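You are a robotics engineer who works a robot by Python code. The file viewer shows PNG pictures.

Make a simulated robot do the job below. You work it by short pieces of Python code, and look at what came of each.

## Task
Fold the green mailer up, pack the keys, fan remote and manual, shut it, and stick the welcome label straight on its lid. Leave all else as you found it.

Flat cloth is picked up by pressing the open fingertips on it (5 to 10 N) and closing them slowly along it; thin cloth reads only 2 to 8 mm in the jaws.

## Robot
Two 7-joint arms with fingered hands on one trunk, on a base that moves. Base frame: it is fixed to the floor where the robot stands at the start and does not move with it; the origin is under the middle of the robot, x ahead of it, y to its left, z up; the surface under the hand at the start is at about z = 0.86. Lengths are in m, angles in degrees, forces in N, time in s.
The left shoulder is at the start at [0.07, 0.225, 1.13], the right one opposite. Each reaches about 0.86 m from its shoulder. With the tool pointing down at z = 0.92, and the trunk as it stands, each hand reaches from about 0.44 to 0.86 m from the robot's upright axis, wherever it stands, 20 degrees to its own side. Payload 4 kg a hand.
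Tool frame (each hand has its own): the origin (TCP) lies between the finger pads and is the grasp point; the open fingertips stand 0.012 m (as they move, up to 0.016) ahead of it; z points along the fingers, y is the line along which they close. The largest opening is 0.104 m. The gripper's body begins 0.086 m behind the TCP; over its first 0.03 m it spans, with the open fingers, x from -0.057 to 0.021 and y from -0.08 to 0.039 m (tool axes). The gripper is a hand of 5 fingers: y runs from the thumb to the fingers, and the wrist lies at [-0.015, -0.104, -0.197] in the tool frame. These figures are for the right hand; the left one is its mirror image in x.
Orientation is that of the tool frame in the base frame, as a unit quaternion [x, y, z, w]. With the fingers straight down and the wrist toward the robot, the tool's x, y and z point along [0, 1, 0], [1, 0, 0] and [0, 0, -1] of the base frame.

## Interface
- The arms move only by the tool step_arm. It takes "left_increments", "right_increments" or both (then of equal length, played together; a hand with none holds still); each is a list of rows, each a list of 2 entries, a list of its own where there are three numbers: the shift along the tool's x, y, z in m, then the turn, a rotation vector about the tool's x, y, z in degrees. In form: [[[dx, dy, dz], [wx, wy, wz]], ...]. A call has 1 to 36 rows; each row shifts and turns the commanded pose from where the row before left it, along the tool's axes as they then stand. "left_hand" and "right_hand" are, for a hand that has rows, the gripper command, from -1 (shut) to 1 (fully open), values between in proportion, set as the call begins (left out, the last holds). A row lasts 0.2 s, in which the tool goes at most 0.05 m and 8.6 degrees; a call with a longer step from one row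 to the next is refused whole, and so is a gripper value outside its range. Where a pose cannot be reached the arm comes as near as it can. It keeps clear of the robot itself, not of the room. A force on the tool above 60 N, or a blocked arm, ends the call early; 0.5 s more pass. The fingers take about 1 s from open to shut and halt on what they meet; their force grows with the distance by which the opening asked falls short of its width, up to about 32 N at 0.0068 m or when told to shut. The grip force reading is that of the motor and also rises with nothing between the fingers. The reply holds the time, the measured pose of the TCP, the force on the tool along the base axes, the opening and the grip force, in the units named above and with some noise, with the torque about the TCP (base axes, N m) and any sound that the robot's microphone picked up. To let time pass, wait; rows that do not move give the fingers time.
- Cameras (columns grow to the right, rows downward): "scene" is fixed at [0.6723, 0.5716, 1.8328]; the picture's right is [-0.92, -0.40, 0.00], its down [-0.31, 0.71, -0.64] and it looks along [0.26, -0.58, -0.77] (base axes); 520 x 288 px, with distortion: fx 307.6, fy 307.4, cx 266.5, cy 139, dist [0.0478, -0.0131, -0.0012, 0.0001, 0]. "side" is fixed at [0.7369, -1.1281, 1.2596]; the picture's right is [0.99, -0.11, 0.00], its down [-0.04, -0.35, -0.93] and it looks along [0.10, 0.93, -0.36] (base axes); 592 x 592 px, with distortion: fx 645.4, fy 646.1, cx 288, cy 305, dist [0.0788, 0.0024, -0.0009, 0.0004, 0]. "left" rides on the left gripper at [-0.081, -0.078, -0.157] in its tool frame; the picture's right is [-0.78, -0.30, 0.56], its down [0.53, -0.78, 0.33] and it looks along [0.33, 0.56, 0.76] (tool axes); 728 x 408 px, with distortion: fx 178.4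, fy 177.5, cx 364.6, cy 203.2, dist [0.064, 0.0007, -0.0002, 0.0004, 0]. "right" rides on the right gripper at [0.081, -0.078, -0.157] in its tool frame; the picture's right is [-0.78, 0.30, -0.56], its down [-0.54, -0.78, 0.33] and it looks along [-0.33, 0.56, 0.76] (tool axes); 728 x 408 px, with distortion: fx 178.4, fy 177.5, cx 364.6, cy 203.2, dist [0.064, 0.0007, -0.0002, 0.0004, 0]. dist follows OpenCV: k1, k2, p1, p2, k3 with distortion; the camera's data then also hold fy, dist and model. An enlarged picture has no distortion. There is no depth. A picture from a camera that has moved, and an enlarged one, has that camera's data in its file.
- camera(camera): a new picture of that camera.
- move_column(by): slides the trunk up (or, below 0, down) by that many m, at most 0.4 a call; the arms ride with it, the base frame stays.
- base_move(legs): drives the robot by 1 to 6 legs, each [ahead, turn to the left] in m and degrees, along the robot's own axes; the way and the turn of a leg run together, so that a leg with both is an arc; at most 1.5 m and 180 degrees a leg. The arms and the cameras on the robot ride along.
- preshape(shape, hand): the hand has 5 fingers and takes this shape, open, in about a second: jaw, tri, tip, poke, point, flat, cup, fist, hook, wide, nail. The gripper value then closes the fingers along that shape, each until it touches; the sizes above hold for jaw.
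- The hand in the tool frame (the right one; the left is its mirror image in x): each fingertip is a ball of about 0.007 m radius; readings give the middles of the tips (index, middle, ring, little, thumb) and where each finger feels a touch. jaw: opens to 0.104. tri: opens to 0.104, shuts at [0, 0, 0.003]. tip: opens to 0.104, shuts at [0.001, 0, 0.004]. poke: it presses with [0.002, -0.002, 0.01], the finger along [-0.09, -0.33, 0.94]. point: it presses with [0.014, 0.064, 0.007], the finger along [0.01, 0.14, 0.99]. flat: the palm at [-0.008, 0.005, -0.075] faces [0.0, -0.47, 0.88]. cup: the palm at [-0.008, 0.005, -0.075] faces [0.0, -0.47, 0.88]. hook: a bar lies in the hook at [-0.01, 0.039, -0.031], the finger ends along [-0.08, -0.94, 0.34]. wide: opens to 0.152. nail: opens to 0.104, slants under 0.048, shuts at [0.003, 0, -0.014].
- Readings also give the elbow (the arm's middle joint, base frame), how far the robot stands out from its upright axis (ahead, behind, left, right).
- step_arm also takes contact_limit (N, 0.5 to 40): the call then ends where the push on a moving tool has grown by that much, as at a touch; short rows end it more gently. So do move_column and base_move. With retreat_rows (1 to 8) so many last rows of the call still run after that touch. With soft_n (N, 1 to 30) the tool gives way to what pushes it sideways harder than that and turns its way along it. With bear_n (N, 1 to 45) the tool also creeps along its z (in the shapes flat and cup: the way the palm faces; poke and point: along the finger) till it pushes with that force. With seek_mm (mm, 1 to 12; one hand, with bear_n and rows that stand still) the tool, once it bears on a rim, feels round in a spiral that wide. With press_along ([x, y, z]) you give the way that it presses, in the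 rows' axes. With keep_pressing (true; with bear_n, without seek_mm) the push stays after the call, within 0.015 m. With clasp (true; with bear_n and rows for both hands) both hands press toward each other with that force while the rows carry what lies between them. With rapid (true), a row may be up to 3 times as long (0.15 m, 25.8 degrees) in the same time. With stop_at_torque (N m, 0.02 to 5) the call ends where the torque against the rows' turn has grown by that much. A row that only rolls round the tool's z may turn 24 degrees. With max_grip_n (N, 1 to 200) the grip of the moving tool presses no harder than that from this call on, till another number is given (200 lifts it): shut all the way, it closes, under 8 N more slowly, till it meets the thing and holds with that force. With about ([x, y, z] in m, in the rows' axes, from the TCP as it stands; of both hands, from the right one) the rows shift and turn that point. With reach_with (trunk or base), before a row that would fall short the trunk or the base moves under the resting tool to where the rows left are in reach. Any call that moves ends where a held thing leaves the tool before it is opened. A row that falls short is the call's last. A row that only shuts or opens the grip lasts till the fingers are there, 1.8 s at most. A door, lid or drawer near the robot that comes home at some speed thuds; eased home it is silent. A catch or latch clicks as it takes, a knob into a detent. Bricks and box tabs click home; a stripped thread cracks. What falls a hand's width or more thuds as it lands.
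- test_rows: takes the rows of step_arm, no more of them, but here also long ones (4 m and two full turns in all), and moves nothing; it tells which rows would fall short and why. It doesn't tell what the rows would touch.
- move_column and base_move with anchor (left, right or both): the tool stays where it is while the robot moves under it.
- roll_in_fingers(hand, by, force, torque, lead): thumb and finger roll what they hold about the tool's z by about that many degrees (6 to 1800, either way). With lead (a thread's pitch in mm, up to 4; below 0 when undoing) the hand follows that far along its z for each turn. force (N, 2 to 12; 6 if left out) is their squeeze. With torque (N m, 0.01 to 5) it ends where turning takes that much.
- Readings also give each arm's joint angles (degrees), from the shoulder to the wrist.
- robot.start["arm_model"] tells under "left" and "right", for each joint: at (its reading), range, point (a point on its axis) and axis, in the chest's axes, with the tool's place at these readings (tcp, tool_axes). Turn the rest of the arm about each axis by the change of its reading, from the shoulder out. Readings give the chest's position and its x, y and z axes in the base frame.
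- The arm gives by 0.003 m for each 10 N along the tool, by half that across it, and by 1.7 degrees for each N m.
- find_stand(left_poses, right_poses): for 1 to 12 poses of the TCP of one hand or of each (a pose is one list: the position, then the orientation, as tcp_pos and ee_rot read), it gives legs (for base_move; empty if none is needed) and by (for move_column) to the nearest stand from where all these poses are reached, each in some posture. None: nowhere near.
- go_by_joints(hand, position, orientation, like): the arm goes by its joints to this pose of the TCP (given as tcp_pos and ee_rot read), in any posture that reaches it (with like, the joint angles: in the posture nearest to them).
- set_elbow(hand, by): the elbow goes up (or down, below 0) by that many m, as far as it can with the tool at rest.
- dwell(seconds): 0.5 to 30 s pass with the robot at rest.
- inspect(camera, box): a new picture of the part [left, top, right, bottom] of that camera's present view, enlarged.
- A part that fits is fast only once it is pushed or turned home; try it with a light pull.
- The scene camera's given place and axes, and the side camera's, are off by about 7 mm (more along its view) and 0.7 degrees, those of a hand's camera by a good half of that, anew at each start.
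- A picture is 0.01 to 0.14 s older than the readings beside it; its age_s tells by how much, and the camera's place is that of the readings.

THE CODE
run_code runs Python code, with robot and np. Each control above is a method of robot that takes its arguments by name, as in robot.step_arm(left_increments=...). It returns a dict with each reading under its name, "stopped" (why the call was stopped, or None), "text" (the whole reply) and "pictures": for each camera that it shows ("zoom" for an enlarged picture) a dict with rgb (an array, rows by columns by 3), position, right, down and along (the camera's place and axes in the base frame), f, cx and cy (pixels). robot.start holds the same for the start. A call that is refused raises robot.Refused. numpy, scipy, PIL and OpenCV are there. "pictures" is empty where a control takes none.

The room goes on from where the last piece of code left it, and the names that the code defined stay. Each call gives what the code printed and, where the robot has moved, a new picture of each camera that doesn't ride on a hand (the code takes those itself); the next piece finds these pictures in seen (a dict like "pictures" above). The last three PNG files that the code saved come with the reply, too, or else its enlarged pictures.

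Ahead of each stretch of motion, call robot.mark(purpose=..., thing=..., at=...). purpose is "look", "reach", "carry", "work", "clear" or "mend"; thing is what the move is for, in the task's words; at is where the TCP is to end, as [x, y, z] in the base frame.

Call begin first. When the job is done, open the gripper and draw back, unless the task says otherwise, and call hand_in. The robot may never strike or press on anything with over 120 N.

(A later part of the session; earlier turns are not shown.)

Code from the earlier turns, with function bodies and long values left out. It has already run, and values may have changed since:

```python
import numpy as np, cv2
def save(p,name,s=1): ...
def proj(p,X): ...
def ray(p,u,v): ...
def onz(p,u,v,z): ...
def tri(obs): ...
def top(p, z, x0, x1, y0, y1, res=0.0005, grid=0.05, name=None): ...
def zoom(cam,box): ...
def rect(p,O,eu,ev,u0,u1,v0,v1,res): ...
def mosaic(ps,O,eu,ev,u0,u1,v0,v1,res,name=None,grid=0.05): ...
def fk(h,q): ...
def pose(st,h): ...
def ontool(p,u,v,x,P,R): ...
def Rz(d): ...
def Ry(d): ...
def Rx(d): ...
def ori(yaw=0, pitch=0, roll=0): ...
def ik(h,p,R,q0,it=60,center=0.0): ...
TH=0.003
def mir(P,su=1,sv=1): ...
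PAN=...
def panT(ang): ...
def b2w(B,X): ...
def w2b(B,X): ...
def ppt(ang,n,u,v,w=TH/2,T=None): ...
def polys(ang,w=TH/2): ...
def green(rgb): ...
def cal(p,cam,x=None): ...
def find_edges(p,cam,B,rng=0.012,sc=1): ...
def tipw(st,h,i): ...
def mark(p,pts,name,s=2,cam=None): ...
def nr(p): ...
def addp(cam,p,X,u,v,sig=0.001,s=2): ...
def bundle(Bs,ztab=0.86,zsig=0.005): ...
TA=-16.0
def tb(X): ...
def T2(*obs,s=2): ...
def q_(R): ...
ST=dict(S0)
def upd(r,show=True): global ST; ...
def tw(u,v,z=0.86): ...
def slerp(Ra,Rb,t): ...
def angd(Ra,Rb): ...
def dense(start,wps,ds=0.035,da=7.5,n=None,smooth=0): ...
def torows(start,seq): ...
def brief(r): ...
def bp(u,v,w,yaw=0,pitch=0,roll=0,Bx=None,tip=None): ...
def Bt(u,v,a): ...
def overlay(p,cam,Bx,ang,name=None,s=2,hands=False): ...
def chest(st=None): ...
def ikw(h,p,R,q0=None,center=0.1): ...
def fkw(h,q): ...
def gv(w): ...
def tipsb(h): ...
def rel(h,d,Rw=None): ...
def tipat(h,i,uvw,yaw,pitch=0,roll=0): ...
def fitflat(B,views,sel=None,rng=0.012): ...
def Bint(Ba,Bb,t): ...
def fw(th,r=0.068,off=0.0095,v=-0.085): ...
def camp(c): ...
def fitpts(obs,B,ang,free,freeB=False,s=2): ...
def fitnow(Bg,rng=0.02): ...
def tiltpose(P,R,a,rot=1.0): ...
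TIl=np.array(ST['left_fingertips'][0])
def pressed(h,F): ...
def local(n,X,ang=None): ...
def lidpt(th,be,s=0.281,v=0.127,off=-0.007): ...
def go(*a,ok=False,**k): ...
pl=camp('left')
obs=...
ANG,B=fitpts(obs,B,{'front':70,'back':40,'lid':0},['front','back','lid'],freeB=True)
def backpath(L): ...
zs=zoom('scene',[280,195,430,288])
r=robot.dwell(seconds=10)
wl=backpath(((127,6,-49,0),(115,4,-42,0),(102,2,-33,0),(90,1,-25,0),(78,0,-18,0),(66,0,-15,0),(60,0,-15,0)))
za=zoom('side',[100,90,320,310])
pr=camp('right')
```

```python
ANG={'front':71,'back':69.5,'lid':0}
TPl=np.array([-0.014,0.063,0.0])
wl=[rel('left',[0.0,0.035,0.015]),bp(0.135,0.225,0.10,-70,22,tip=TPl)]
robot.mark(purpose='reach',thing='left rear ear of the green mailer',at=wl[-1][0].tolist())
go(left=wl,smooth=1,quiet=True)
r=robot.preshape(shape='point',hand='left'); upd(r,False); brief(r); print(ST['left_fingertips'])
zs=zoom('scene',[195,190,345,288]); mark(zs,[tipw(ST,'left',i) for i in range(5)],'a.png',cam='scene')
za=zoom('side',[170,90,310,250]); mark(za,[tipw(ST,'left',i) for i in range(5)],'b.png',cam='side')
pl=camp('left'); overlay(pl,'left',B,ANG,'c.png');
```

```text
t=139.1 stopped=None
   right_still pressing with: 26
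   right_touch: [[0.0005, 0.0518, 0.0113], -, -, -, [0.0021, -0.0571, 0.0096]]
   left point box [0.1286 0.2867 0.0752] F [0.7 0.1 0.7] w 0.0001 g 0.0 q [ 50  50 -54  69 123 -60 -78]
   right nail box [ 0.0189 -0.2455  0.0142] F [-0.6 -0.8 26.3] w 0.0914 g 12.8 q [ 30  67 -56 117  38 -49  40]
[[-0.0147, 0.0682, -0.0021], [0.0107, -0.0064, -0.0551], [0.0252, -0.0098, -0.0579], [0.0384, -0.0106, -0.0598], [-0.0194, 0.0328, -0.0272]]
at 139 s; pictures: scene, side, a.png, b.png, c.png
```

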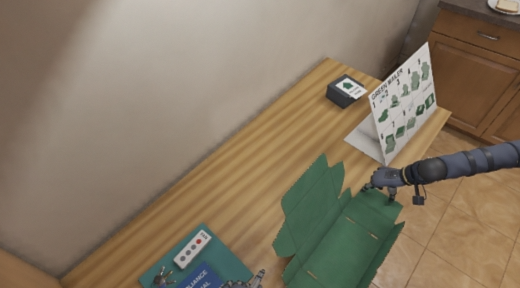

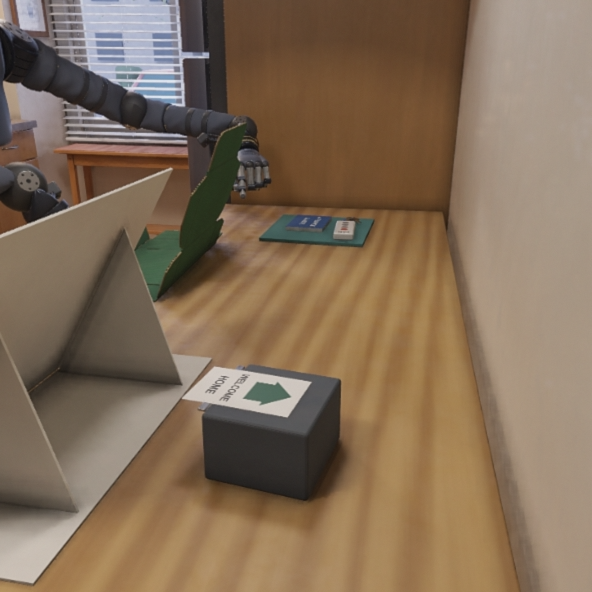

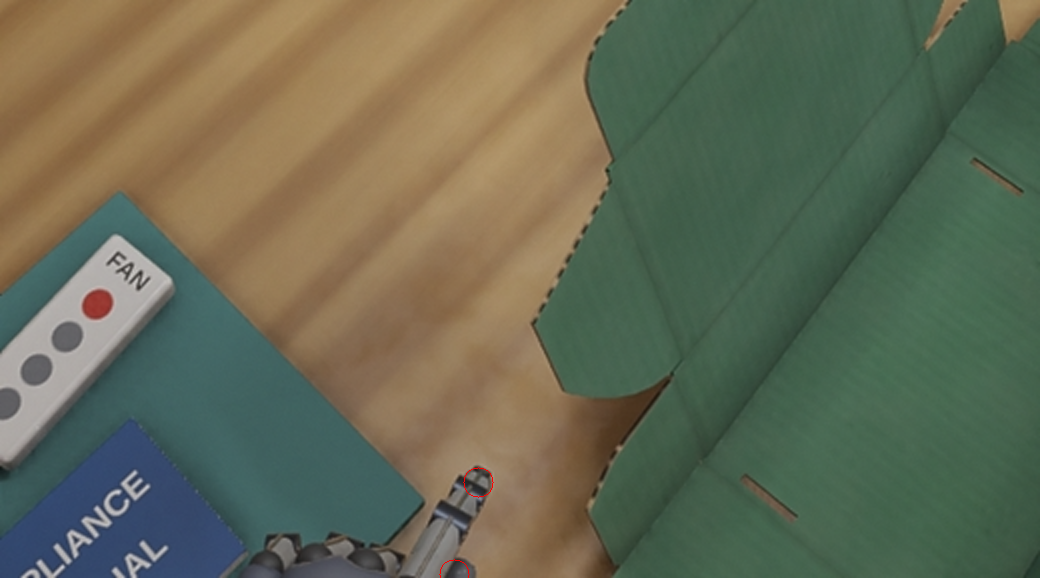

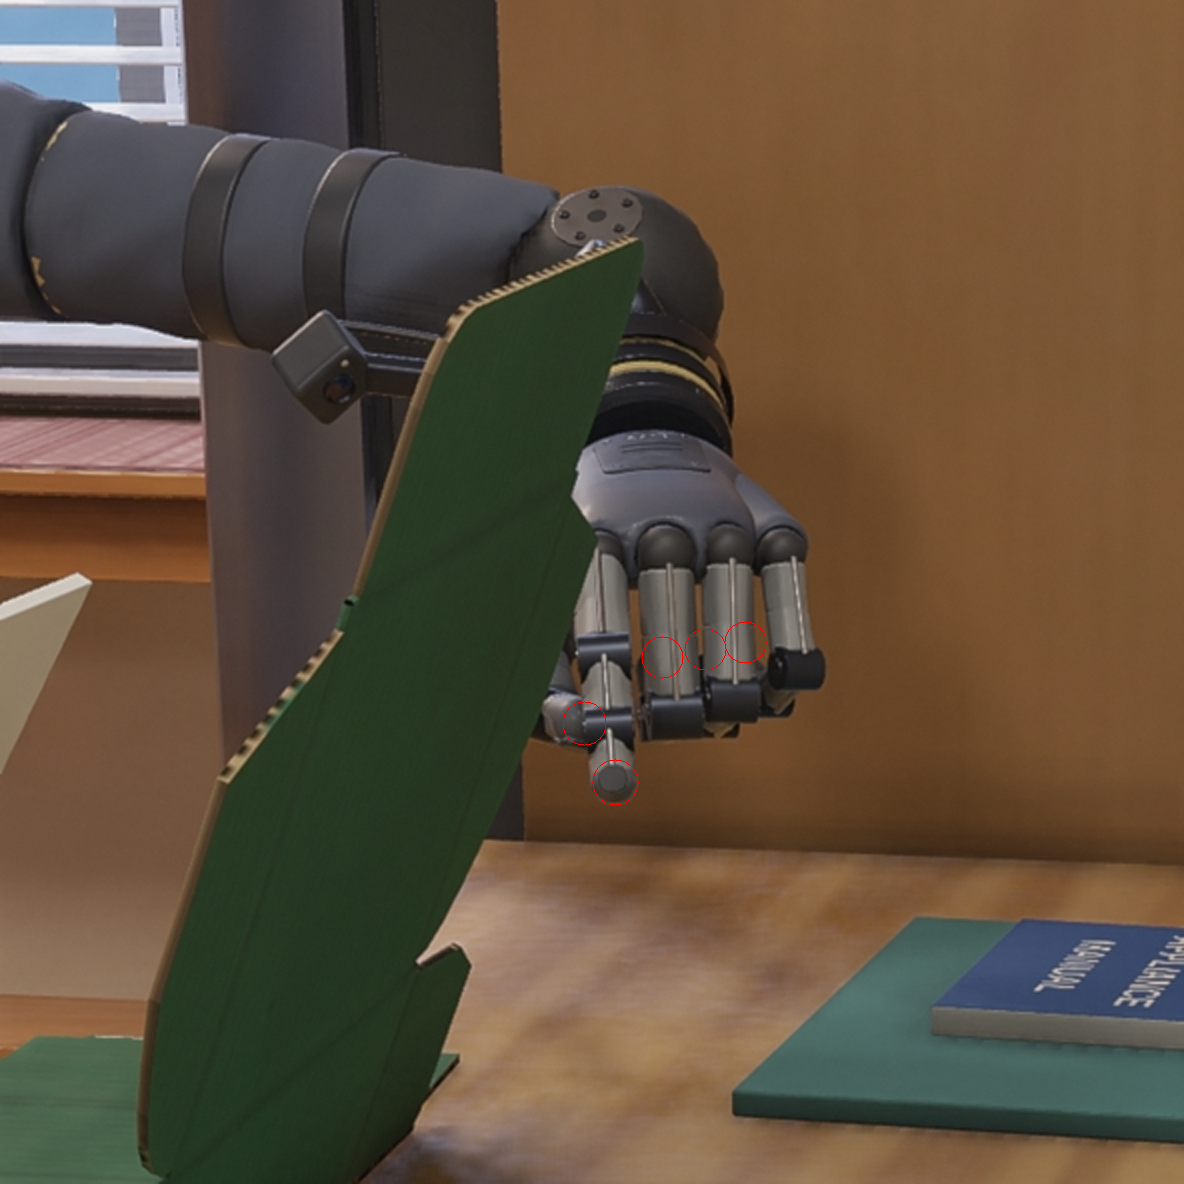

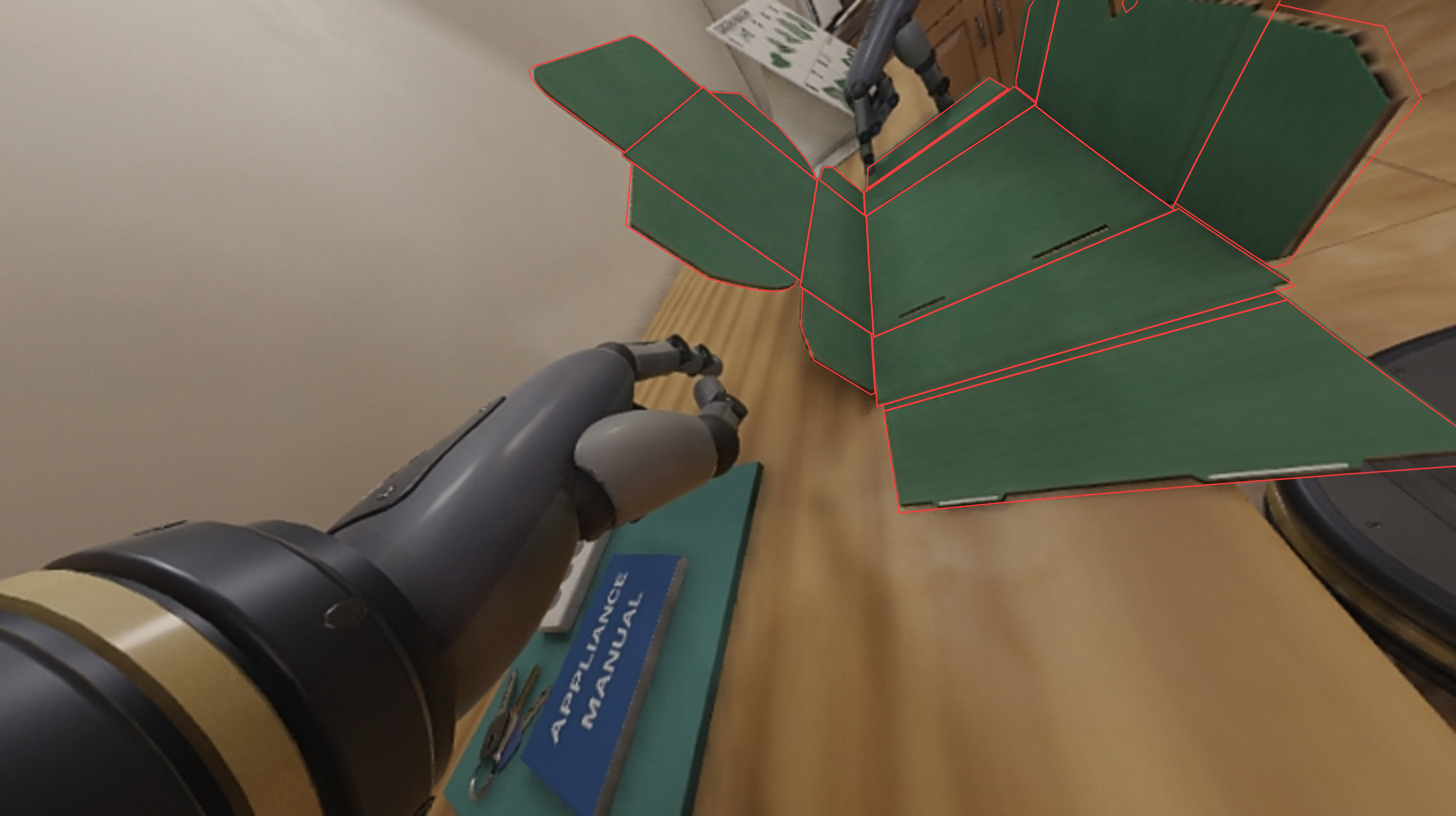

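```python
MCP=np.array([[-0.009,0.028,-0.079],[0.009,0.033,-0.081],[0.028,0.029,-0.082],[0.045,0.019,-0.082]])
FL=[(0.046,0.024,0.017),(0.05,0.026,0.018),(0.047,0.025,0.017),(0.038,0.021,0.016)]
def fchain(m,t,L):
    d=np.array(t)-m; D=np.hypot(d[1],d[2]); qs=np.linspace(0,2.1,200)
    ex=L[0]+L[1]*np.cos(qs)+L[2]*np.cos(1.7*qs); ey=L[1]*np.sin(qs)+L[2]*np.sin(1.7*qs)
    k=np.argmin(abs(np.hypot(ex,ey)-D)); q=qs[k]; a=np.arctan2(d[2],d[1])-np.arctan2(ey[k],ex[k])
    p1=m+[d[0]*0.55,L[0]*np.cos(a),L[0]*np.sin(a)]; p2=p1+[d[0]*0.27,L[1]*np.cos(a+q),L[1]*np.sin(a+q)]
    return p1,p2
def hmodel(h,tips,shape):
    s=np.array([1,1,1.]) if h=='left' else np.array([-1,1,1.]); T=np.array(tips)*s; S=[]
    def cap(n,a,b,r1,r2=None):
        r2=r1 if r2 is None else r2; a=np.array(a,float); b=np.array(b,float)
        for t in np.linspace(0,1,max(2,int(np.linalg.norm(a-b)/0.004)+1)): S.append((n,*((a*(1-t)+b*t)*s),r1*(1-t)+r2*t))
    for i,n in enumerate(('index','middle','ring','little')):
        p1,p2=fchain(MCP[i],T[i],FL[i]); cap(n+'1',MCP[i],p1,0.009,0.008); cap(n+'2',p1,p2,0.008,0.0075); cap(n+'3',p2,T[i],0.007)
        cap('palm',MCP[i]+[0,-0.008,-0.005],[0.004+0.007*i,-0.04,-0.115],0.013,0.02)
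    t=T[4]
    if shape=='point': mc,ip=(-0.016,-0.016,-0.048),(-0.022,0.013,-0.028)
    elif shape=='nail' and t[2]<-0.01: ip=t+[0,-0.019,-0.007]; mc=np.array([0,-0.03,-0.09])*0.48+ip*0.52+[0,-0.003,0]
    else: b=np.array([0,-0.03,-0.09]); mc=b*0.6+t*0.4+[0,-0.001,0]; ip=b*0.23+t*0.77+[0,-0.003,0]
    cap('thumb1',(0,-0.03,-0.09),mc,0.016,0.012); cap('thumb2',mc,ip,0.011,0.0085); cap('thumb3',ip,t,0.008)
    cap('wrist',(0.015,-0.062,-0.14),(0.015,-0.104,-0.197),0.033,0.042); cap('cam',(-0.086,-0.086,-0.168),(-0.087,-0.087,-0.169),0.024); cap('cam',(-0.086,-0.086,-0.168),(0,-0.085,-0.172),0.008)
    return np.array([a[0] for a in S]),np.array([a[1:4] for a in S]),np.array([a[4] for a in S])
def pdist(P,poly):
    poly=np.array(poly); a=poly; b=np.roll(poly,-1,0); q=P[:,None,:2]; ab=b-a
    t=np.clip(((q-a)*ab).sum(-1)/(ab*ab).sum(-1),0,1); d=np.linalg.norm(q-a-t[...,None]*ab,axis=-1).min(1)
    c=((a[:,1]>q[...,1])!=(b[:,1]>q[...,1]))&(q[...,0]<a[:,0]+(q[...,1]-a[:,1])*ab[:,0]/np.where(ab[:,1]==0,1e-9,ab[:,1]))
    d=np.where(c.sum(1)%2==1,0,d); return np.hypot(d,np.clip(abs(P[:,2]-TH/2)-TH/2,0,None))
def clear(HM,ps,ang,Bx=None,lim=0.008,other=None):
    Bx=B if Bx is None else Bx; N,C,r=HM; W=ps[0]+C@ps[1].T; X=w2b(Bx,W); T=panT(ang); out=[]
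    D={n:pdist((X-T[n][1])@T[n][0],PAN[n][3])-r for n in PAN}
    Wt=tb(W); D['table']=np.hypot(np.clip(0.5-Wt[:,0],0,None),np.clip(Wt[:,2]-0.86,0,None))-r
    if other is not None:
        (N2,C2,r2),p2=other; W2=p2[0]+C2@p2[1].T; D['hand']=(np.linalg.norm(W[:,None]-W2[None],axis=-1)-r2).min(1)-r-0.01
    for n,d in D.items():
        for g in dict.fromkeys(N[d<lim]): out.append((d[N==g].min(),g,n))
    return ' '.join('%s-%s:%.0f'%(g,n,d*1000) for d,g,n in sorted(out))
def HMnow(h): return hmodel(h,ST[h+'_fingertips'],ST[h+'_shape'])
TIPS_POINT=np.array([[-0.0145,0.066,-0.001],[0.0107,-0.0064,-0.0551],[0.0252,-0.0098,-0.0579],[0.0384,-0.0106,-0.0598],[-0.0194,0.0328,-0.0272]])
def earplan(wall,side,L,a=0.052,hh=0.036):
    sv=1 if side=='L' else -1; su=1 if wall=='back' else -1; n=('be' if su>0 else 'fe')+side; h='left' if sv>0 else 'right'
    tips=TIPS_POINT*[sv,1,1]; HM=hmodel(h,tips,'point'); out=[]
    for e,yw,pt in L:
        Me=0.075*min(1,max(e,0)/15)*(1-0.2*max(e,0)/135); th=min(91,ANG[wall]+np.degrees(Me/a*np.cos(np.radians(e))*hh/0.2)*0.9)
        an={**ANG,wall:th,n:e}; X=ppt(an,n,su*(0.0768+hh),sv*(0.1165+a),-0.0075)
        ps=bp(*X,-yw*sv,pt,tip=tips[0]); out.append(ps)
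        if e<0: an[n]=0
        print(e,round(th),X.round(3),clear(HM,ps,an))
    return out
wb=earplan('back','L',[(-8,85,22),(0,85,22),(15,82,22),(30,78,22),(45,74,22),(60,70,22),(75,66,22),(90,62,22),(105,60,22),(120,58,22),(132,56,22)])
wf=earplan('front','L',[(-8,60,25),(0,60,25),(15,60,25),(30,62,25),(45,66,25),(60,72,25),(75,78,25),(90,84,25),(105,88,25),(120,90,25),(132,90,25)])
```

```text
-8 70 [0.105 0.167 0.03 ] index2-beL:-1 index1-beL:2 index3-beL:3
0 70 [0.098 0.168 0.032] index2-beL:-8 index3-beL:-4 index1-beL:3
15 82 [0.077 0.169 0.038] index3-beL:1 index2-beL:1 index1-beL:7
30 81 [0.065 0.166 0.04 ] index3-beL:0 index2-beL:3
45 78 [0.054 0.16  0.043] index3-beL:1 index2-beL:5
60 76 [0.046 0.15  0.046] index3-beL:0 index2-beL:6
75 73 [0.042 0.139 0.05 ] index3-beL:1
90 70 [0.041 0.126 0.053] index3-beL:1
105 67 [0.043 0.112 0.055] index3-beL:1
120 64 [0.048 0.098 0.056] index3-beL:0
132 62 [0.054 0.088 0.054] index3-beL:1
-8 71 [-0.104  0.167  0.03 ] index3-feL:8
0 71 [-0.097  0.168  0.033] index3-feL:0 index2-feL:1 index1-feL:8
15 84 [-0.076  0.169  0.038] index3-feL:1 index2-feL:6
30 82 [-0.064  0.166  0.04 ] index3-feL:0
45 80 [-0.053  0.16   0.042] index3-feL:0
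60 77 [-0.045  0.15   0.046] index3-feL:1
75 74 [-0.041  0.139  0.049] index3-feL:0
90 71 [-0.039  0.126  0.052] index3-feL:1
105 68 [-0.041  0.112  0.055] index3-feL:0
120 65 [-0.047  0.098  0.055] index3-feL:1
132 64 [-0.053  0.088  0.054] index3-feL:0
at 139 s; pictures: none, as the robot has not moved
```

```python
wb=earplan('back','L',[(-20,88,20),(0,88,20),(15,84,21),(30,78,22),(45,74,22),(60,70,22),(75,66,22),(90,62,22),(105,60,22),(120,58,22),(134,56,22)])
robot.mark(purpose='work',thing='left rear ear of the green mailer',at=wb[-1][0].tolist())
pre=(wb[0][0]+Rz(B[3])@[0.004,0.02,0.025],wb[0][1])
go(left=[pre]+wb,ds=0.014,still=3)
print(tipsb('left')[0])
pl=camp('left'); overlay(pl,'left',B,{**ANG,'back':62,'beL':133},'a.png')
zs=zoom('scene',[235,190,385,288]); overlay(zs,'scene',B,{**ANG,'back':62,'beL':133},'b.png');
```

```text
-20 70 [0.114 0.162 0.026] 
0 70 [0.098 0.168 0.032] index2-beL:-7 index3-beL:-4 index1-beL:3
15 82 [0.077 0.169 0.038] index3-beL:1 index2-beL:1 index1-beL:8
30 81 [0.065 0.166 0.04 ] index3-beL:0 index2-beL:3
45 78 [0.054 0.16  0.043] index3-beL:1 index2-beL:5
60 76 [0.046 0.15  0.046] index3-beL:0 index2-beL:6
75 73 [0.042 0.139 0.05 ] index3-beL:1
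90 70 [0.041 0.126 0.053] index3-beL:1
105 67 [0.043 0.112 0.055] index3-beL:1
120 64 [0.048 0.098 0.056] index3-beL:0
134 62 [0.055 0.087 0.054] index3-beL:1
t=145.5 stopped=None
   left_mean force: [-0.15, 0.63, 0.22]
   left_touch: [[-0.0105, 0.0696, 0.0051], -, -, -, -]
   right_mean force: [-0.6, 0.34, 26.52]
   right_still pressing with: 26
   right_touch: [[0.001, 0.0526, 0.0108], -, -, -, [0.0018, -0.0564, 0.0103]]
   left joints allow a turn about the tool's z of: [0.0, 0.0]
   left point box [0.0316 0.1418 0.0287] F [-0.3  0.7  0.7] w 0.0001 g 0.2 q [ 44  56 -74 108  74 -18 -17]
   right nail box [ 0.0188 -0.2456  0.0143] F [ 0.   1.3 26.1] w 0.0914 g 12.9 q [ 30  67 -56 117  38 -49  40]
[0.053  0.0857 0.0523]
at 146 s; pictures: scene, side, a.png, b.png
```

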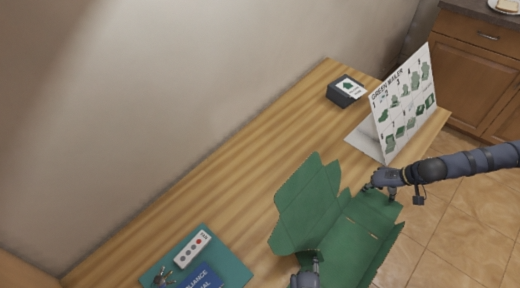

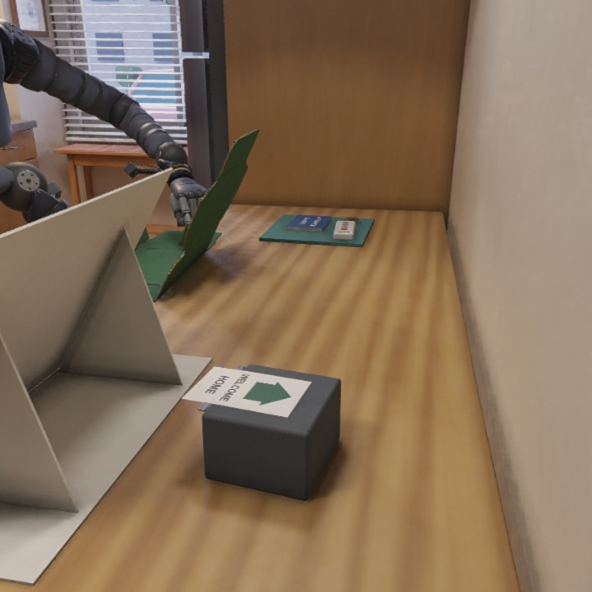

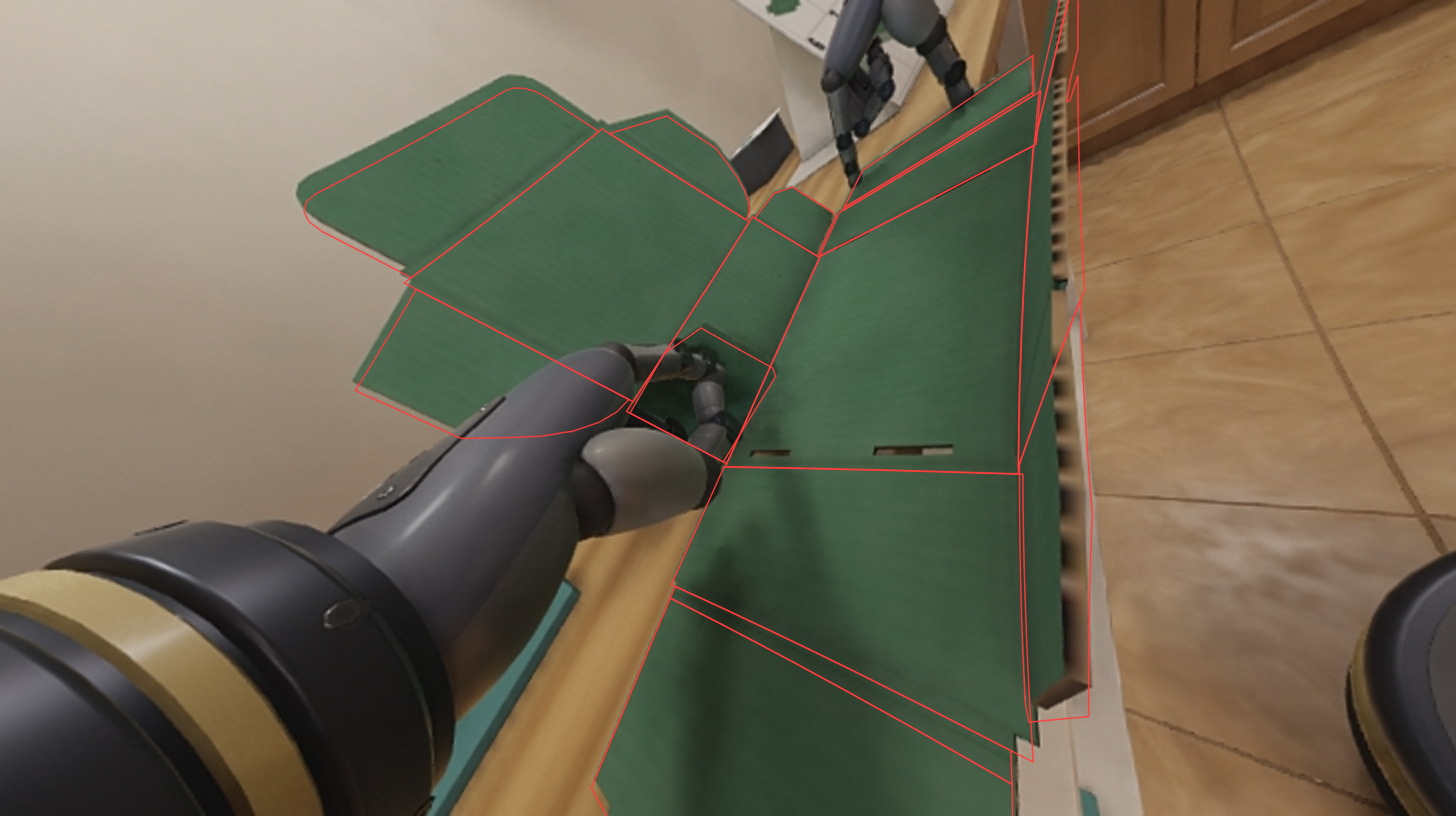

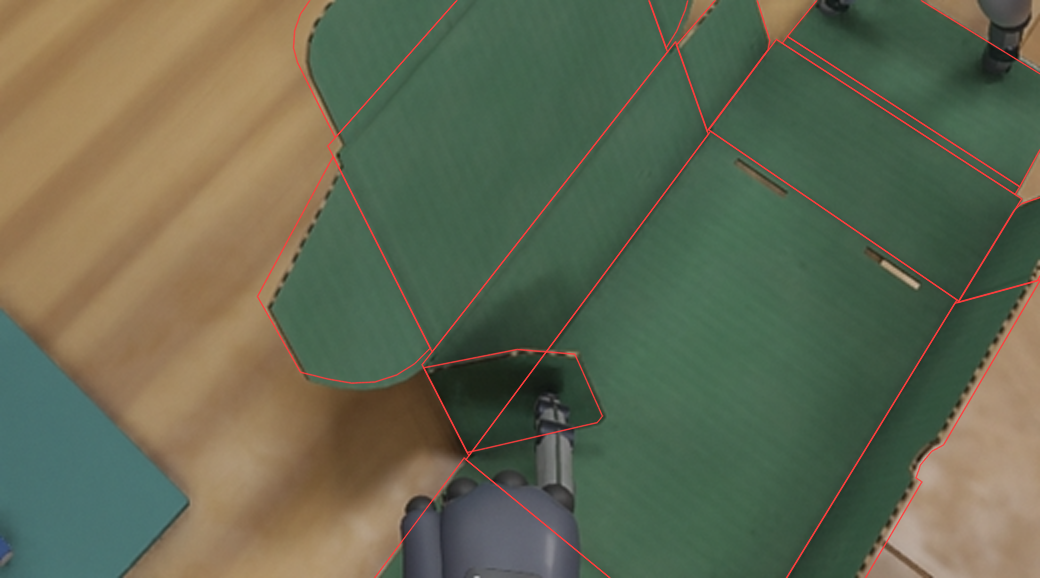

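```python
ANG['beL']=75; ANG['front']=72
wf=earplan('front','L',[(-14,60,25),(0,60,25),(15,60,25),(30,60,25),(45,62,25),(60,66,25),(75,70,25),(90,74,25),(105,78,25),(120,80,25),(135,82,25)])
TPl=TIPS_POINT[0]; HPl=hmodel('left',TIPS_POINT,'point')
mid=[bp(0.04,0.125,0.055,-58,22,tip=TPl),bp(0.02,0.19,0.055,-60,24,tip=TPl),bp(-0.07,0.218,0.05,-60,25,tip=TPl),bp(-0.115,0.205,0.04,-60,25,tip=TPl)]
for p in dense(mid[1],mid[2:]+wf[:1],ds=0.012): print(clear(HPl,p,ANG),end='|')
robot.mark(purpose='work',thing='left front ear of the green mailer',at=wf[-1][0].tolist())
go(left=mid+wf[:1],ds=0.025,quiet=True)
go(left=wf[1:],ds=0.016,still=3)
print(tipsb('left')[0])
pl=camp('left'); overlay(pl,'left',B,{**ANG,'front':67,'feL':133},'a.png')
zs=zoom('scene',[235,190,385,288]); overlay(zs,'scene',B,{**ANG,'front':67,'feL':133},'b.png');
```

```text
-14 72 [-0.108  0.165  0.029] 
0 72 [-0.096  0.168  0.033] index3-feL:0 index2-feL:1
15 85 [-0.075  0.169  0.038] index3-feL:1 index2-feL:7
30 83 [-0.063  0.166  0.039] index3-feL:1
45 81 [-0.053  0.16   0.042] index3-feL:0
60 78 [-0.045  0.15   0.045] index3-feL:1
75 75 [-0.04   0.139  0.049] index3-feL:1
90 72 [-0.038  0.126  0.052] index3-feL:1
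105 69 [-0.041  0.112  0.054] index3-feL:1
120 66 [-0.046  0.098  0.054] index3-feL:1
135 64 [-0.053  0.086  0.053] index3-feL:0
||||||||||||||||t=152.5 stopped=None
   left_mean force: [0.48, 0.61, -0.09]
   left_touch: [[-0.0185, 0.0692, 0.0051], -, -, -, -]
   right_mean force: [-0.77, 0.45, 26.74]
   right_still pressing with: 26
   right_touch: [[0.001, 0.0523, 0.0112], -, -, -, [0.0022, -0.0545, 0.0121]]
   left joints allow a turn about the tool's z of: [160.0, -20.0]
   left point box [-0.0478  0.1484  0.0245] F [0.5 0.5 0.1] w 0.0001 g 0.1 q [ 29  57 -56 106 115 -42 -74]
   right nail box [ 0.019  -0.2456  0.0144] F [-0.4  0.1 27.6] w 0.0914 g 13.1 q [ 30  67 -56 117  38 -49  40]
[-0.0532  0.0897  0.0509]
at 153 s; pictures: scene, side, a.png, b.png
```

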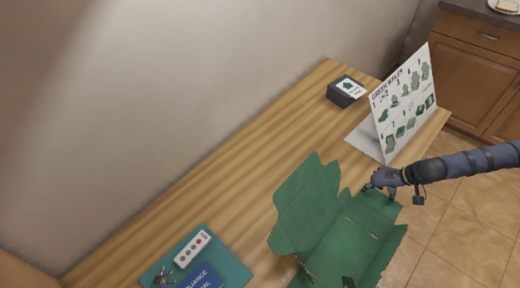

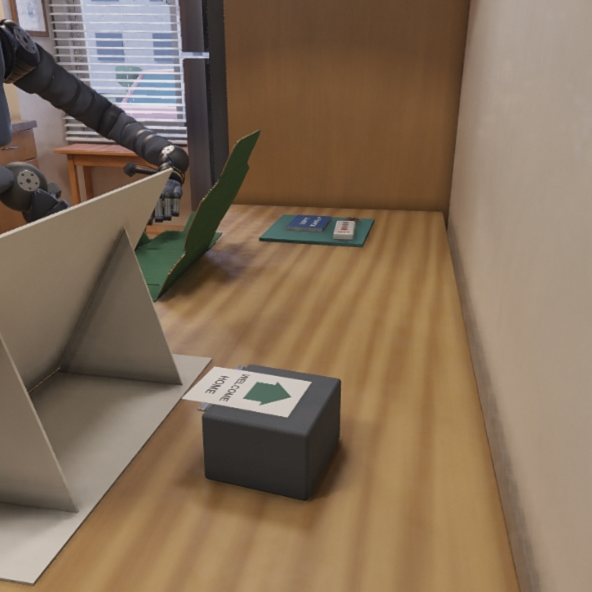

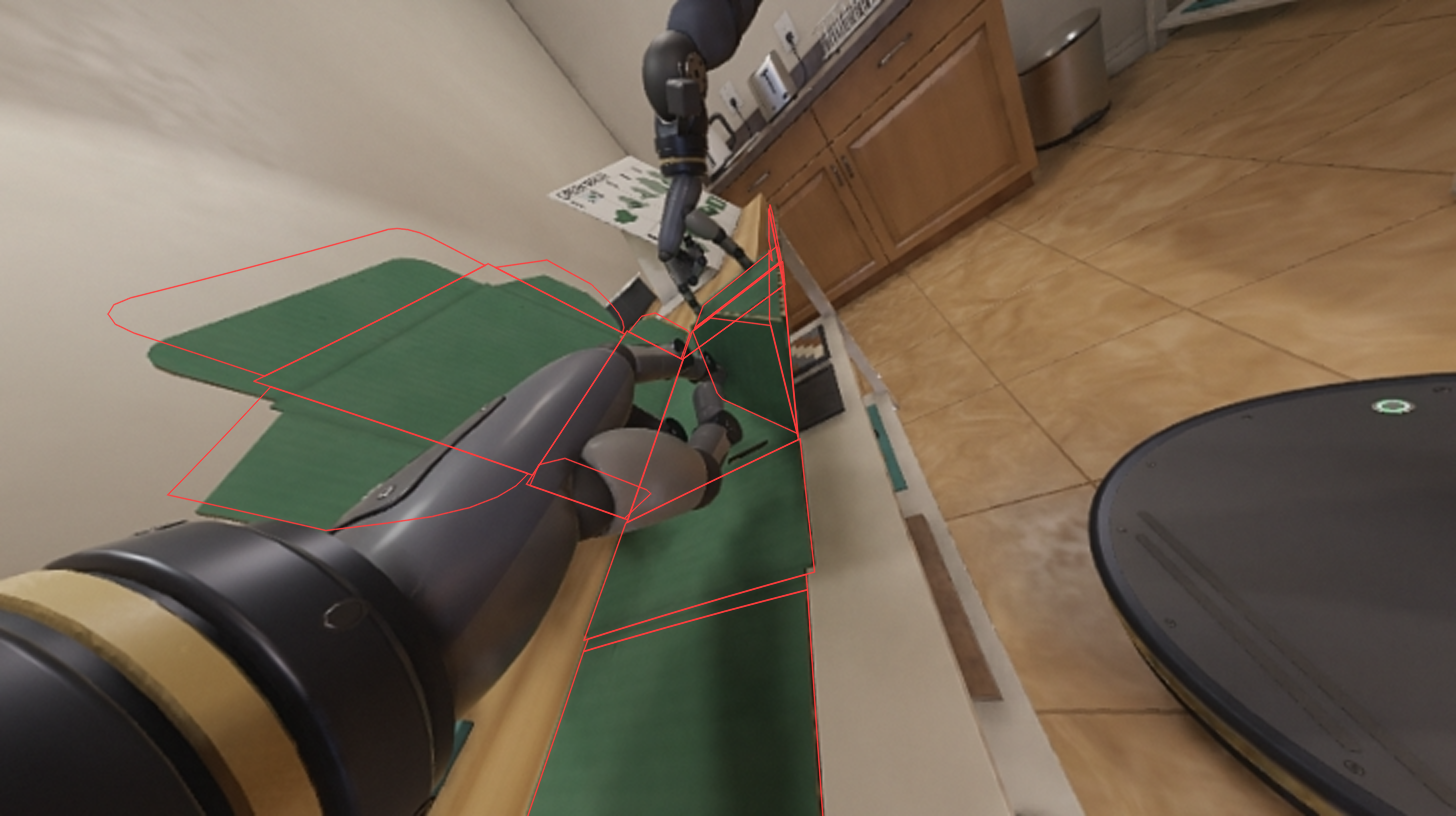

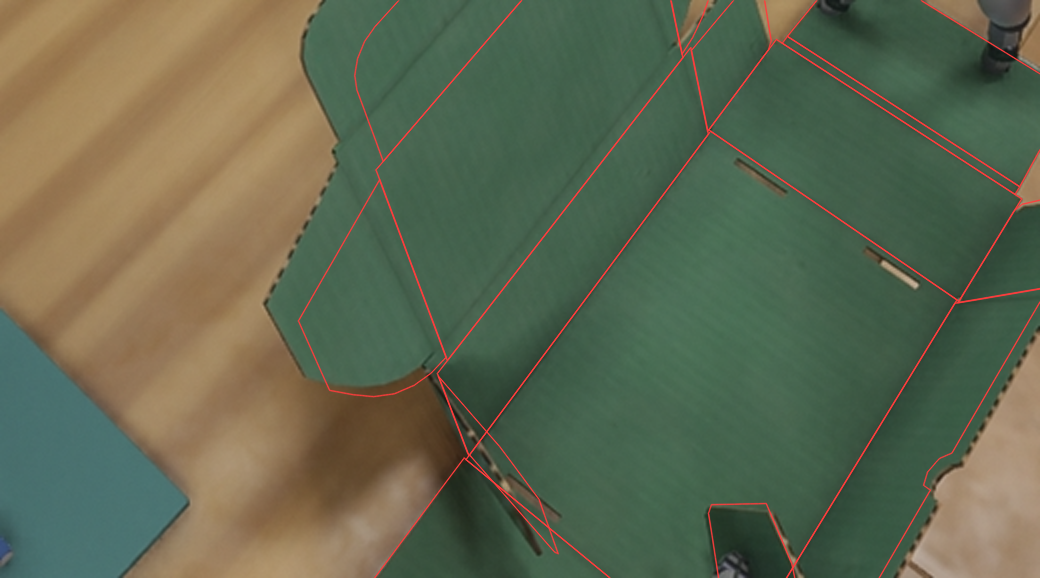

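```python
ANG.update(back=63,front=64,beL=68,feL=70)
robot.mark(purpose='reach',thing='left side panel of the green mailer',at=bp(0.015,0.185,0.012,-70,0,tip=TPl)[0].tolist())
wl=[bp(-0.04,0.13,0.053,-80,24,tip=TPl),bp(-0.015,0.175,0.045,-75,12,tip=TPl),bp(0.015,0.185,0.016,-70,0,tip=TPl)]
for p in dense(wl[1],wl[2:],ds=0.012): print(clear(HPl,p,ANG),end='|')
go(left=wl,ds=0.025,quiet=True)
go(left=[pose(ST,'left')],still=6,bear_n=16,keep_pressing=True)
TPr=TPl*[-1,1,1]; HPr=hmodel('right',TIPS_POINT*[-1,1,1],'point')
wb=earplan('back','R',[(-22,80,12),(0,80,12),(15,80,15),(30,76,18),(45,72,20),(60,68,22),(75,64,22),(90,61,22),(105,58,22),(120,56,22),(133,54,22)],hh=0.03)
pre=bp(0.125,-0.20,0.06,65,10,tip=TPr)
for p in [pre]+wb[:3]:
    q,e,m,el=ikw('right',*p); _,_,pts=fkw('right',q); print(tb(pts[5]),tb(pts[3]),e,m)
```

```text
||index3-outL:6|t=155.9 stopped=None
   left_mean force: [-0.01, 3.87, 9.55]
   left_still pressing with: 16
   left_touch: [[-0.0158, 0.0664, 0.0045], -, -, -, -]
   right_mean force: [0.86, 0.01, 26.05]
   right_still pressing with: 26
   right_touch: [[0.0011, 0.0522, 0.0108], -, -, -, [0.0022, -0.0549, 0.0108]]
   left joints allow a turn about the tool's z of: [150.0, -130.0]
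   left point box [0.0077 0.2492 0.006 ] F [-2.4  6.6 15.4] w 0.0962 g 0.0 q [ 42  59 -62 100  93 -50 -46]
   right nail box [ 0.0183 -0.2456  0.0145] F [ 0.4  1.1 24.9] w 0.0914 g 12.5 q [ 30  67 -56 117  38 -49  40]
-22 63 [ 0.115 -0.161  0.016] index1-beR:1 index2-beR:2 thumb3-beR:4
0 63 [ 0.098 -0.168  0.024] index2-beR:-8 index3-beR:-7 index1-beR:-1
15 74 [ 0.081 -0.169  0.032] index2-beR:-4 index3-beR:-1 index1-beR:0
30 72 [ 0.069 -0.166  0.036] index2-beR:0 index3-beR:0 index1-beR:5
45 70 [ 0.058 -0.16   0.04 ] index3-beR:0 index2-beR:3
60 68 [ 0.05  -0.15   0.044] index3-beR:1 index2-beR:5
75 66 [ 0.046 -0.139  0.049] index3-beR:1 index2-beR:8
90 63 [ 0.044 -0.126  0.052] index3-beR:0
105 61 [ 0.046 -0.112  0.053] index3-beR:0
120 58 [ 0.05  -0.098  0.053] index3-beR:1
133 57 [ 0.056 -0.088  0.051] index3-beR:0
[ 0.6004 -0.077   1.0837] [ 0.3023 -0.1493  1.133 ] 2.4880405592041956e-16 52.58209089256191
[ 0.6423 -0.0525  1.0321] [ 0.3442 -0.1024  1.1038] 1.1638398025376711e-16 48.53871209515066
[ 0.6255 -0.0596  1.0407] [ 0.3285 -0.1191  1.1094] 3.3326064205987123e-16 47.846527186539376
[ 0.6064 -0.0679  1.0371] [ 0.3112 -0.1317  1.1098] 3.427509815597984e-16 44.081114479500016
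at 156 s; pictures: scene, side
```

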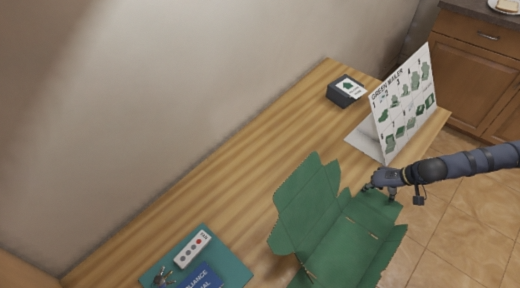

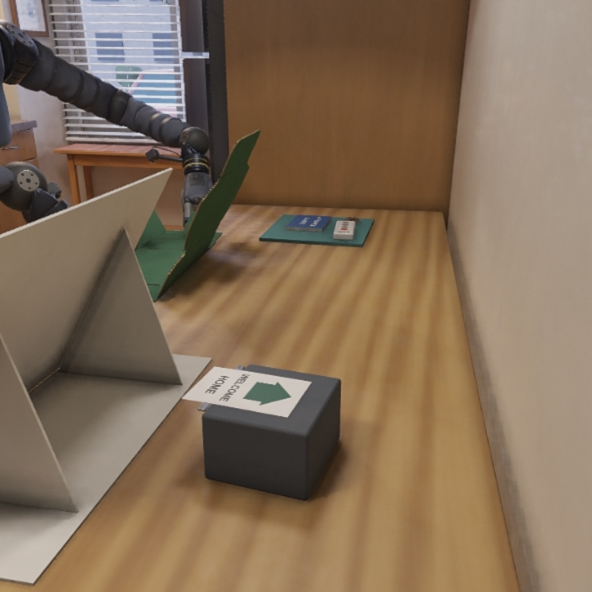

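```python
SB=tw(0.585,-0.074,0.86); STP=tw(0.732,-0.078,1.125); SDIR=Rz(TA-3)@np.array([0,-1.,0])
def standdist(P):
    P=np.atleast_2d(P); e=STP-SB; L=np.linalg.norm(e); e=e/L; d=P-SB
    a=np.clip(d@e,0,L); b=np.clip(d@SDIR,0,0.39); return np.linalg.norm(d-a[:,None]*e-b[:,None]*SDIR,axis=1)
def armclear(h,HM,ps,q0=None):
    q,e,m,el=ikw(h,*ps,q0=q0); _,_,pts=fkw(h,q); N,C,r=HM
    fa=np.linspace(pts[3],pts[5],12)
    return min((standdist(ps[0]+C@ps[1].T)-r).min(),(standdist(fa)-0.045).min()),e,m
wb=earplan('back','R',[(-30,74,6),(-15,74,6),(0,74,6),(15,74,8),(30,72,11),(45,70,14),(60,68,18),(75,64,20),(90,61,22),(105,58,22),(120,56,22),(133,54,22)],hh=0.034)
pre=bp(0.13,-0.205,0.045,66,5,tip=TPr)
p0=bp(0.06,-0.23,0.065,40,3,tip=TPr)
print([np.round(armclear('right',HPr,p)[0],3) for p in [p0,pre]+wb])
for p in dense(p0,[pre,wb[0]],ds=0.012): print(clear(HPr,p,ANG),end='|')
```

```text
-30 63 [ 0.122 -0.157  0.016] thumb3-beR:1 index1-beR:4 index2-beR:5
-15 63 [ 0.112 -0.164  0.022] index2-beR:-4 index1-beR:-3 thumb3-beR:1 index3-beR:6
0 63 [ 0.1   -0.168  0.028] index2-beR:-8 index3-beR:-7 index1-beR:3
15 75 [ 0.081 -0.169  0.036] index2-beR:-5 index3-beR:-2 index1-beR:3
30 73 [ 0.069 -0.166  0.039] index2-beR:-1 index3-beR:-0 index1-beR:4
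45 71 [ 0.059 -0.16   0.043] index3-beR:0 index2-beR:2
60 69 [ 0.051 -0.15   0.048] index3-beR:1 index2-beR:5
75 66 [ 0.047 -0.139  0.052] index3-beR:1 index2-beR:7
90 63 [ 0.046 -0.126  0.055] index3-beR:0
105 60 [ 0.048 -0.112  0.057] index3-beR:0
120 58 [ 0.053 -0.098  0.057] index3-beR:1
133 56 [ 0.059 -0.088  0.054] index3-beR:1
[np.float64(0.09), np.float64(0.029), np.float64(0.026), np.float64(0.03), np.float64(0.04), np.float64(0.056), np.float64(0.068), np.float64(0.08), np.float64(0.091), np.float64(0.11), np.float64(0.124), np.float64(0.14), np.float64(0.15), np.float64(0.157)]
||||||||||||thumb3-beR:4 index2-beR:7 index1-beR:8|thumb3-beR:1 index1-beR:4 index2-beR:5|
at 156 s; pictures: none, as the robot has not moved
```

```python
robot.mark(purpose='reach',thing='right rear ear of the green mailer',at=wb[0][0].tolist())
go(right=[rel('right',[0,0,0.02]),p0],start={'right':pressed('right',26)},smooth=1,ds=0.03,right_hand=1,quiet=True)
r=robot.preshape(shape='point',hand='right'); upd(r,False)
up=lambda p,d:(p[0]+Rz(B[3])@np.array(d,float),p[1])
go(right=[pre,up(wb[0],[0.004,-0.004,0.008])],smooth=1,ds=0.025,quiet=True)
robot.mark(purpose='work',thing='right rear ear of the green mailer',at=wb[-1][0].tolist())
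go(right=[up(wb[1],[0,0,0.003])]+wb[2:],ds=0.016,still=3)
print(tipsb('right')[0])
zs=zoom('scene',[265,170,415,288]); overlay(zs,'scene',B,{**ANG,'back':58,'beR':133},'b.png');
```

```text
t=165.5 stopped=None
   left_mean force: [-1.05, 0.0, 15.39]
   left_still pressing with: 16
   left_touch: [[-0.0161, 0.0675, 0.0039], -, -, -, -]
   right_mean force: [-0.59, -0.16, 0.34]
   right_touch: [[0.0104, 0.0711, 0.005], -, -, -, -]
   right joints allow a turn about the tool's z of: [0.0, 0.0]
   left point box [0.0094 0.2447 0.0052] F [-0.2 -0.4 14.4] w 0.096 g 0.0 q [ 42  59 -62 100  93 -49 -47]
   right point box [ 0.0335 -0.145   0.028 ] F [-0.8 -0.2  0.3] w 0.0 g 0.1 q [ 31  62 -58 108  85 -20 -31]
[ 0.057  -0.0882  0.052 ]
at 166 s; pictures: scene, side, b.png
```

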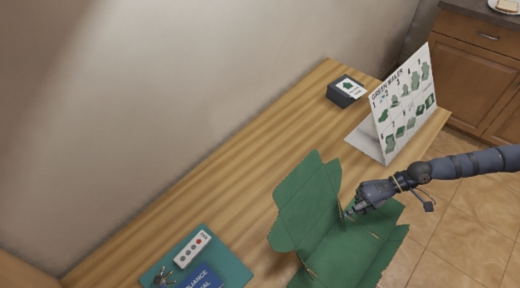

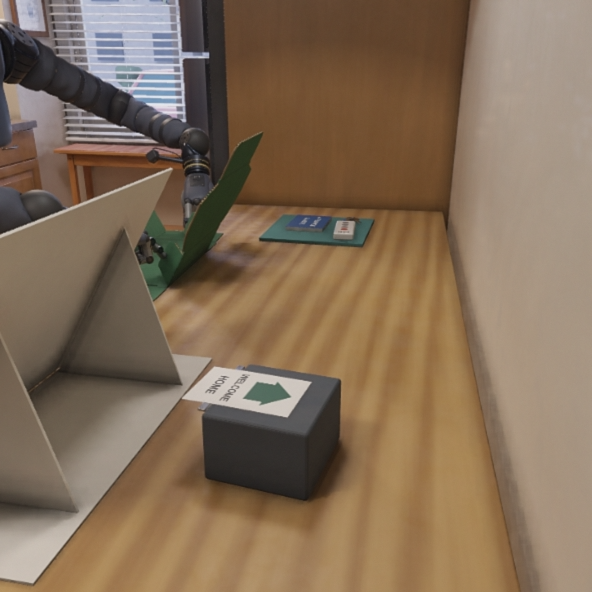

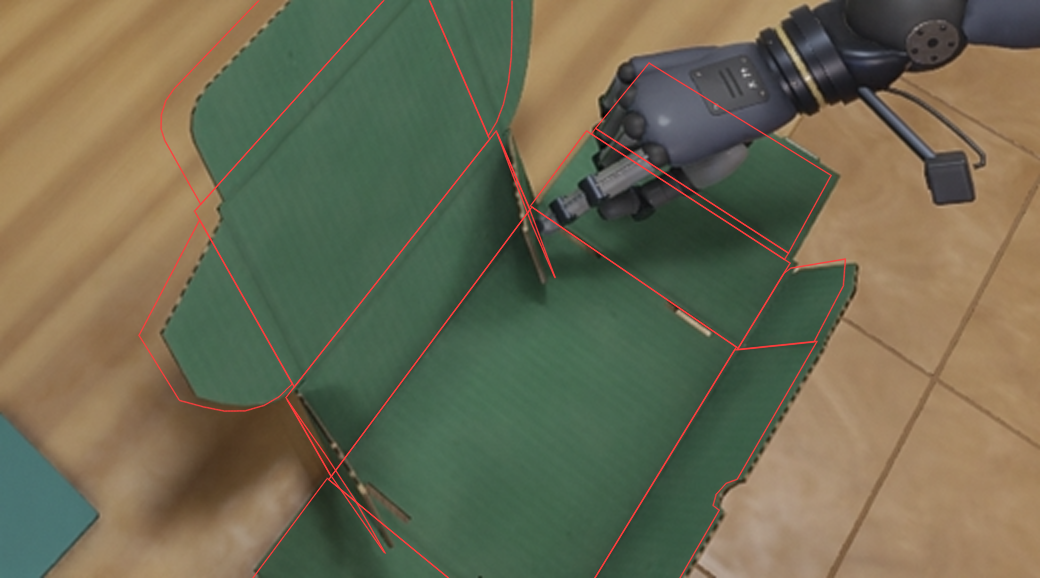

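```python
ANG.update(beR=68,front=61,back=63)
B=B+np.r_[Rz(B[3])@[-0.002,-0.002,0],0]
wf=earplan('front','R',[(-18,58,30),(0,58,30),(15,58,29),(30,58,28),(45,60,27),(60,64,26),(75,68,25),(90,72,25),(105,76,25),(120,78,25),(134,80,25)],hh=0.034)
mid=[bp(0.042,-0.13,0.057,56,22,tip=TPr),bp(0.02,-0.195,0.055,58,24,tip=TPr),bp(-0.07,-0.22,0.05,58,27,tip=TPr),bp(-0.122,-0.207,0.036,58,30,tip=TPr)]
for p in dense(mid[1],mid[2:]+wf[:1],ds=0.012): print(clear(HPr,p,ANG),end='|')
print([np.round(armclear('right',HPr,p)[0],3) for p in mid])
robot.mark(purpose='work',thing='right front ear of the green mailer',at=wf[-1][0].tolist())
go(right=mid+wf[:1],ds=0.025,quiet=True)
go(right=wf[1:],ds=0.016,still=3)
print(tipsb('right')[0])
zs=zoom('scene',[265,170,415,288]); overlay(zs,'scene',B,{**ANG,'front':58,'feR':133},'b.png');
```

```text
-18 61 [-0.115 -0.163  0.019] 
0 61 [-0.101 -0.168  0.027] index2-feR:-0 index3-feR:0 index1-feR:6
15 73 [-0.082 -0.169  0.035] index3-feR:1 index2-feR:5
30 71 [-0.07  -0.166  0.04 ] index3-feR:0 index2-feR:7
45 69 [-0.06  -0.16   0.044] index3-feR:1
60 67 [-0.053 -0.15   0.049] index3-feR:0
75 64 [-0.049 -0.139  0.053] index3-feR:1
90 61 [-0.048 -0.126  0.056] index3-feR:1
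105 58 [-0.05  -0.112  0.058] index3-feR:0
120 56 [-0.055 -0.098  0.057] index3-feR:1
134 54 [-0.062 -0.087  0.055] index3-feR:1
|||||||||||||||||[np.float64(0.14), np.float64(0.106), np.float64(0.144), np.float64(0.188)]
t=173.1 stopped=None
   left_mean force: [-0.21, 0.45, 16.47]
   left_still pressing with: 16
   left_touch: [[-0.0158, 0.0664, 0.0046], -, -, -, -]
   right_mean force: [0.54, -0.32, 0.4]
   right_touch: [[0.0193, 0.0686, 0.0052], -, -, -, -]
   right joints allow a turn about the tool's z of: [30.0, -150.0]
   left point box [0.0114 0.2458 0.0046] F [-0.9  0.3 16.1] w 0.0 g 0.0 q [ 42  59 -62 100  93 -49 -47]
   right point box [-0.0587 -0.1469  0.0251] F [ 0.4 -0.5  0.3] w 0.0 g 0.0 q [  9  60 -33 109 114 -47 -76]
[-0.0625 -0.0881  0.0514]
at 173 s; pictures: scene, side, b.png
```

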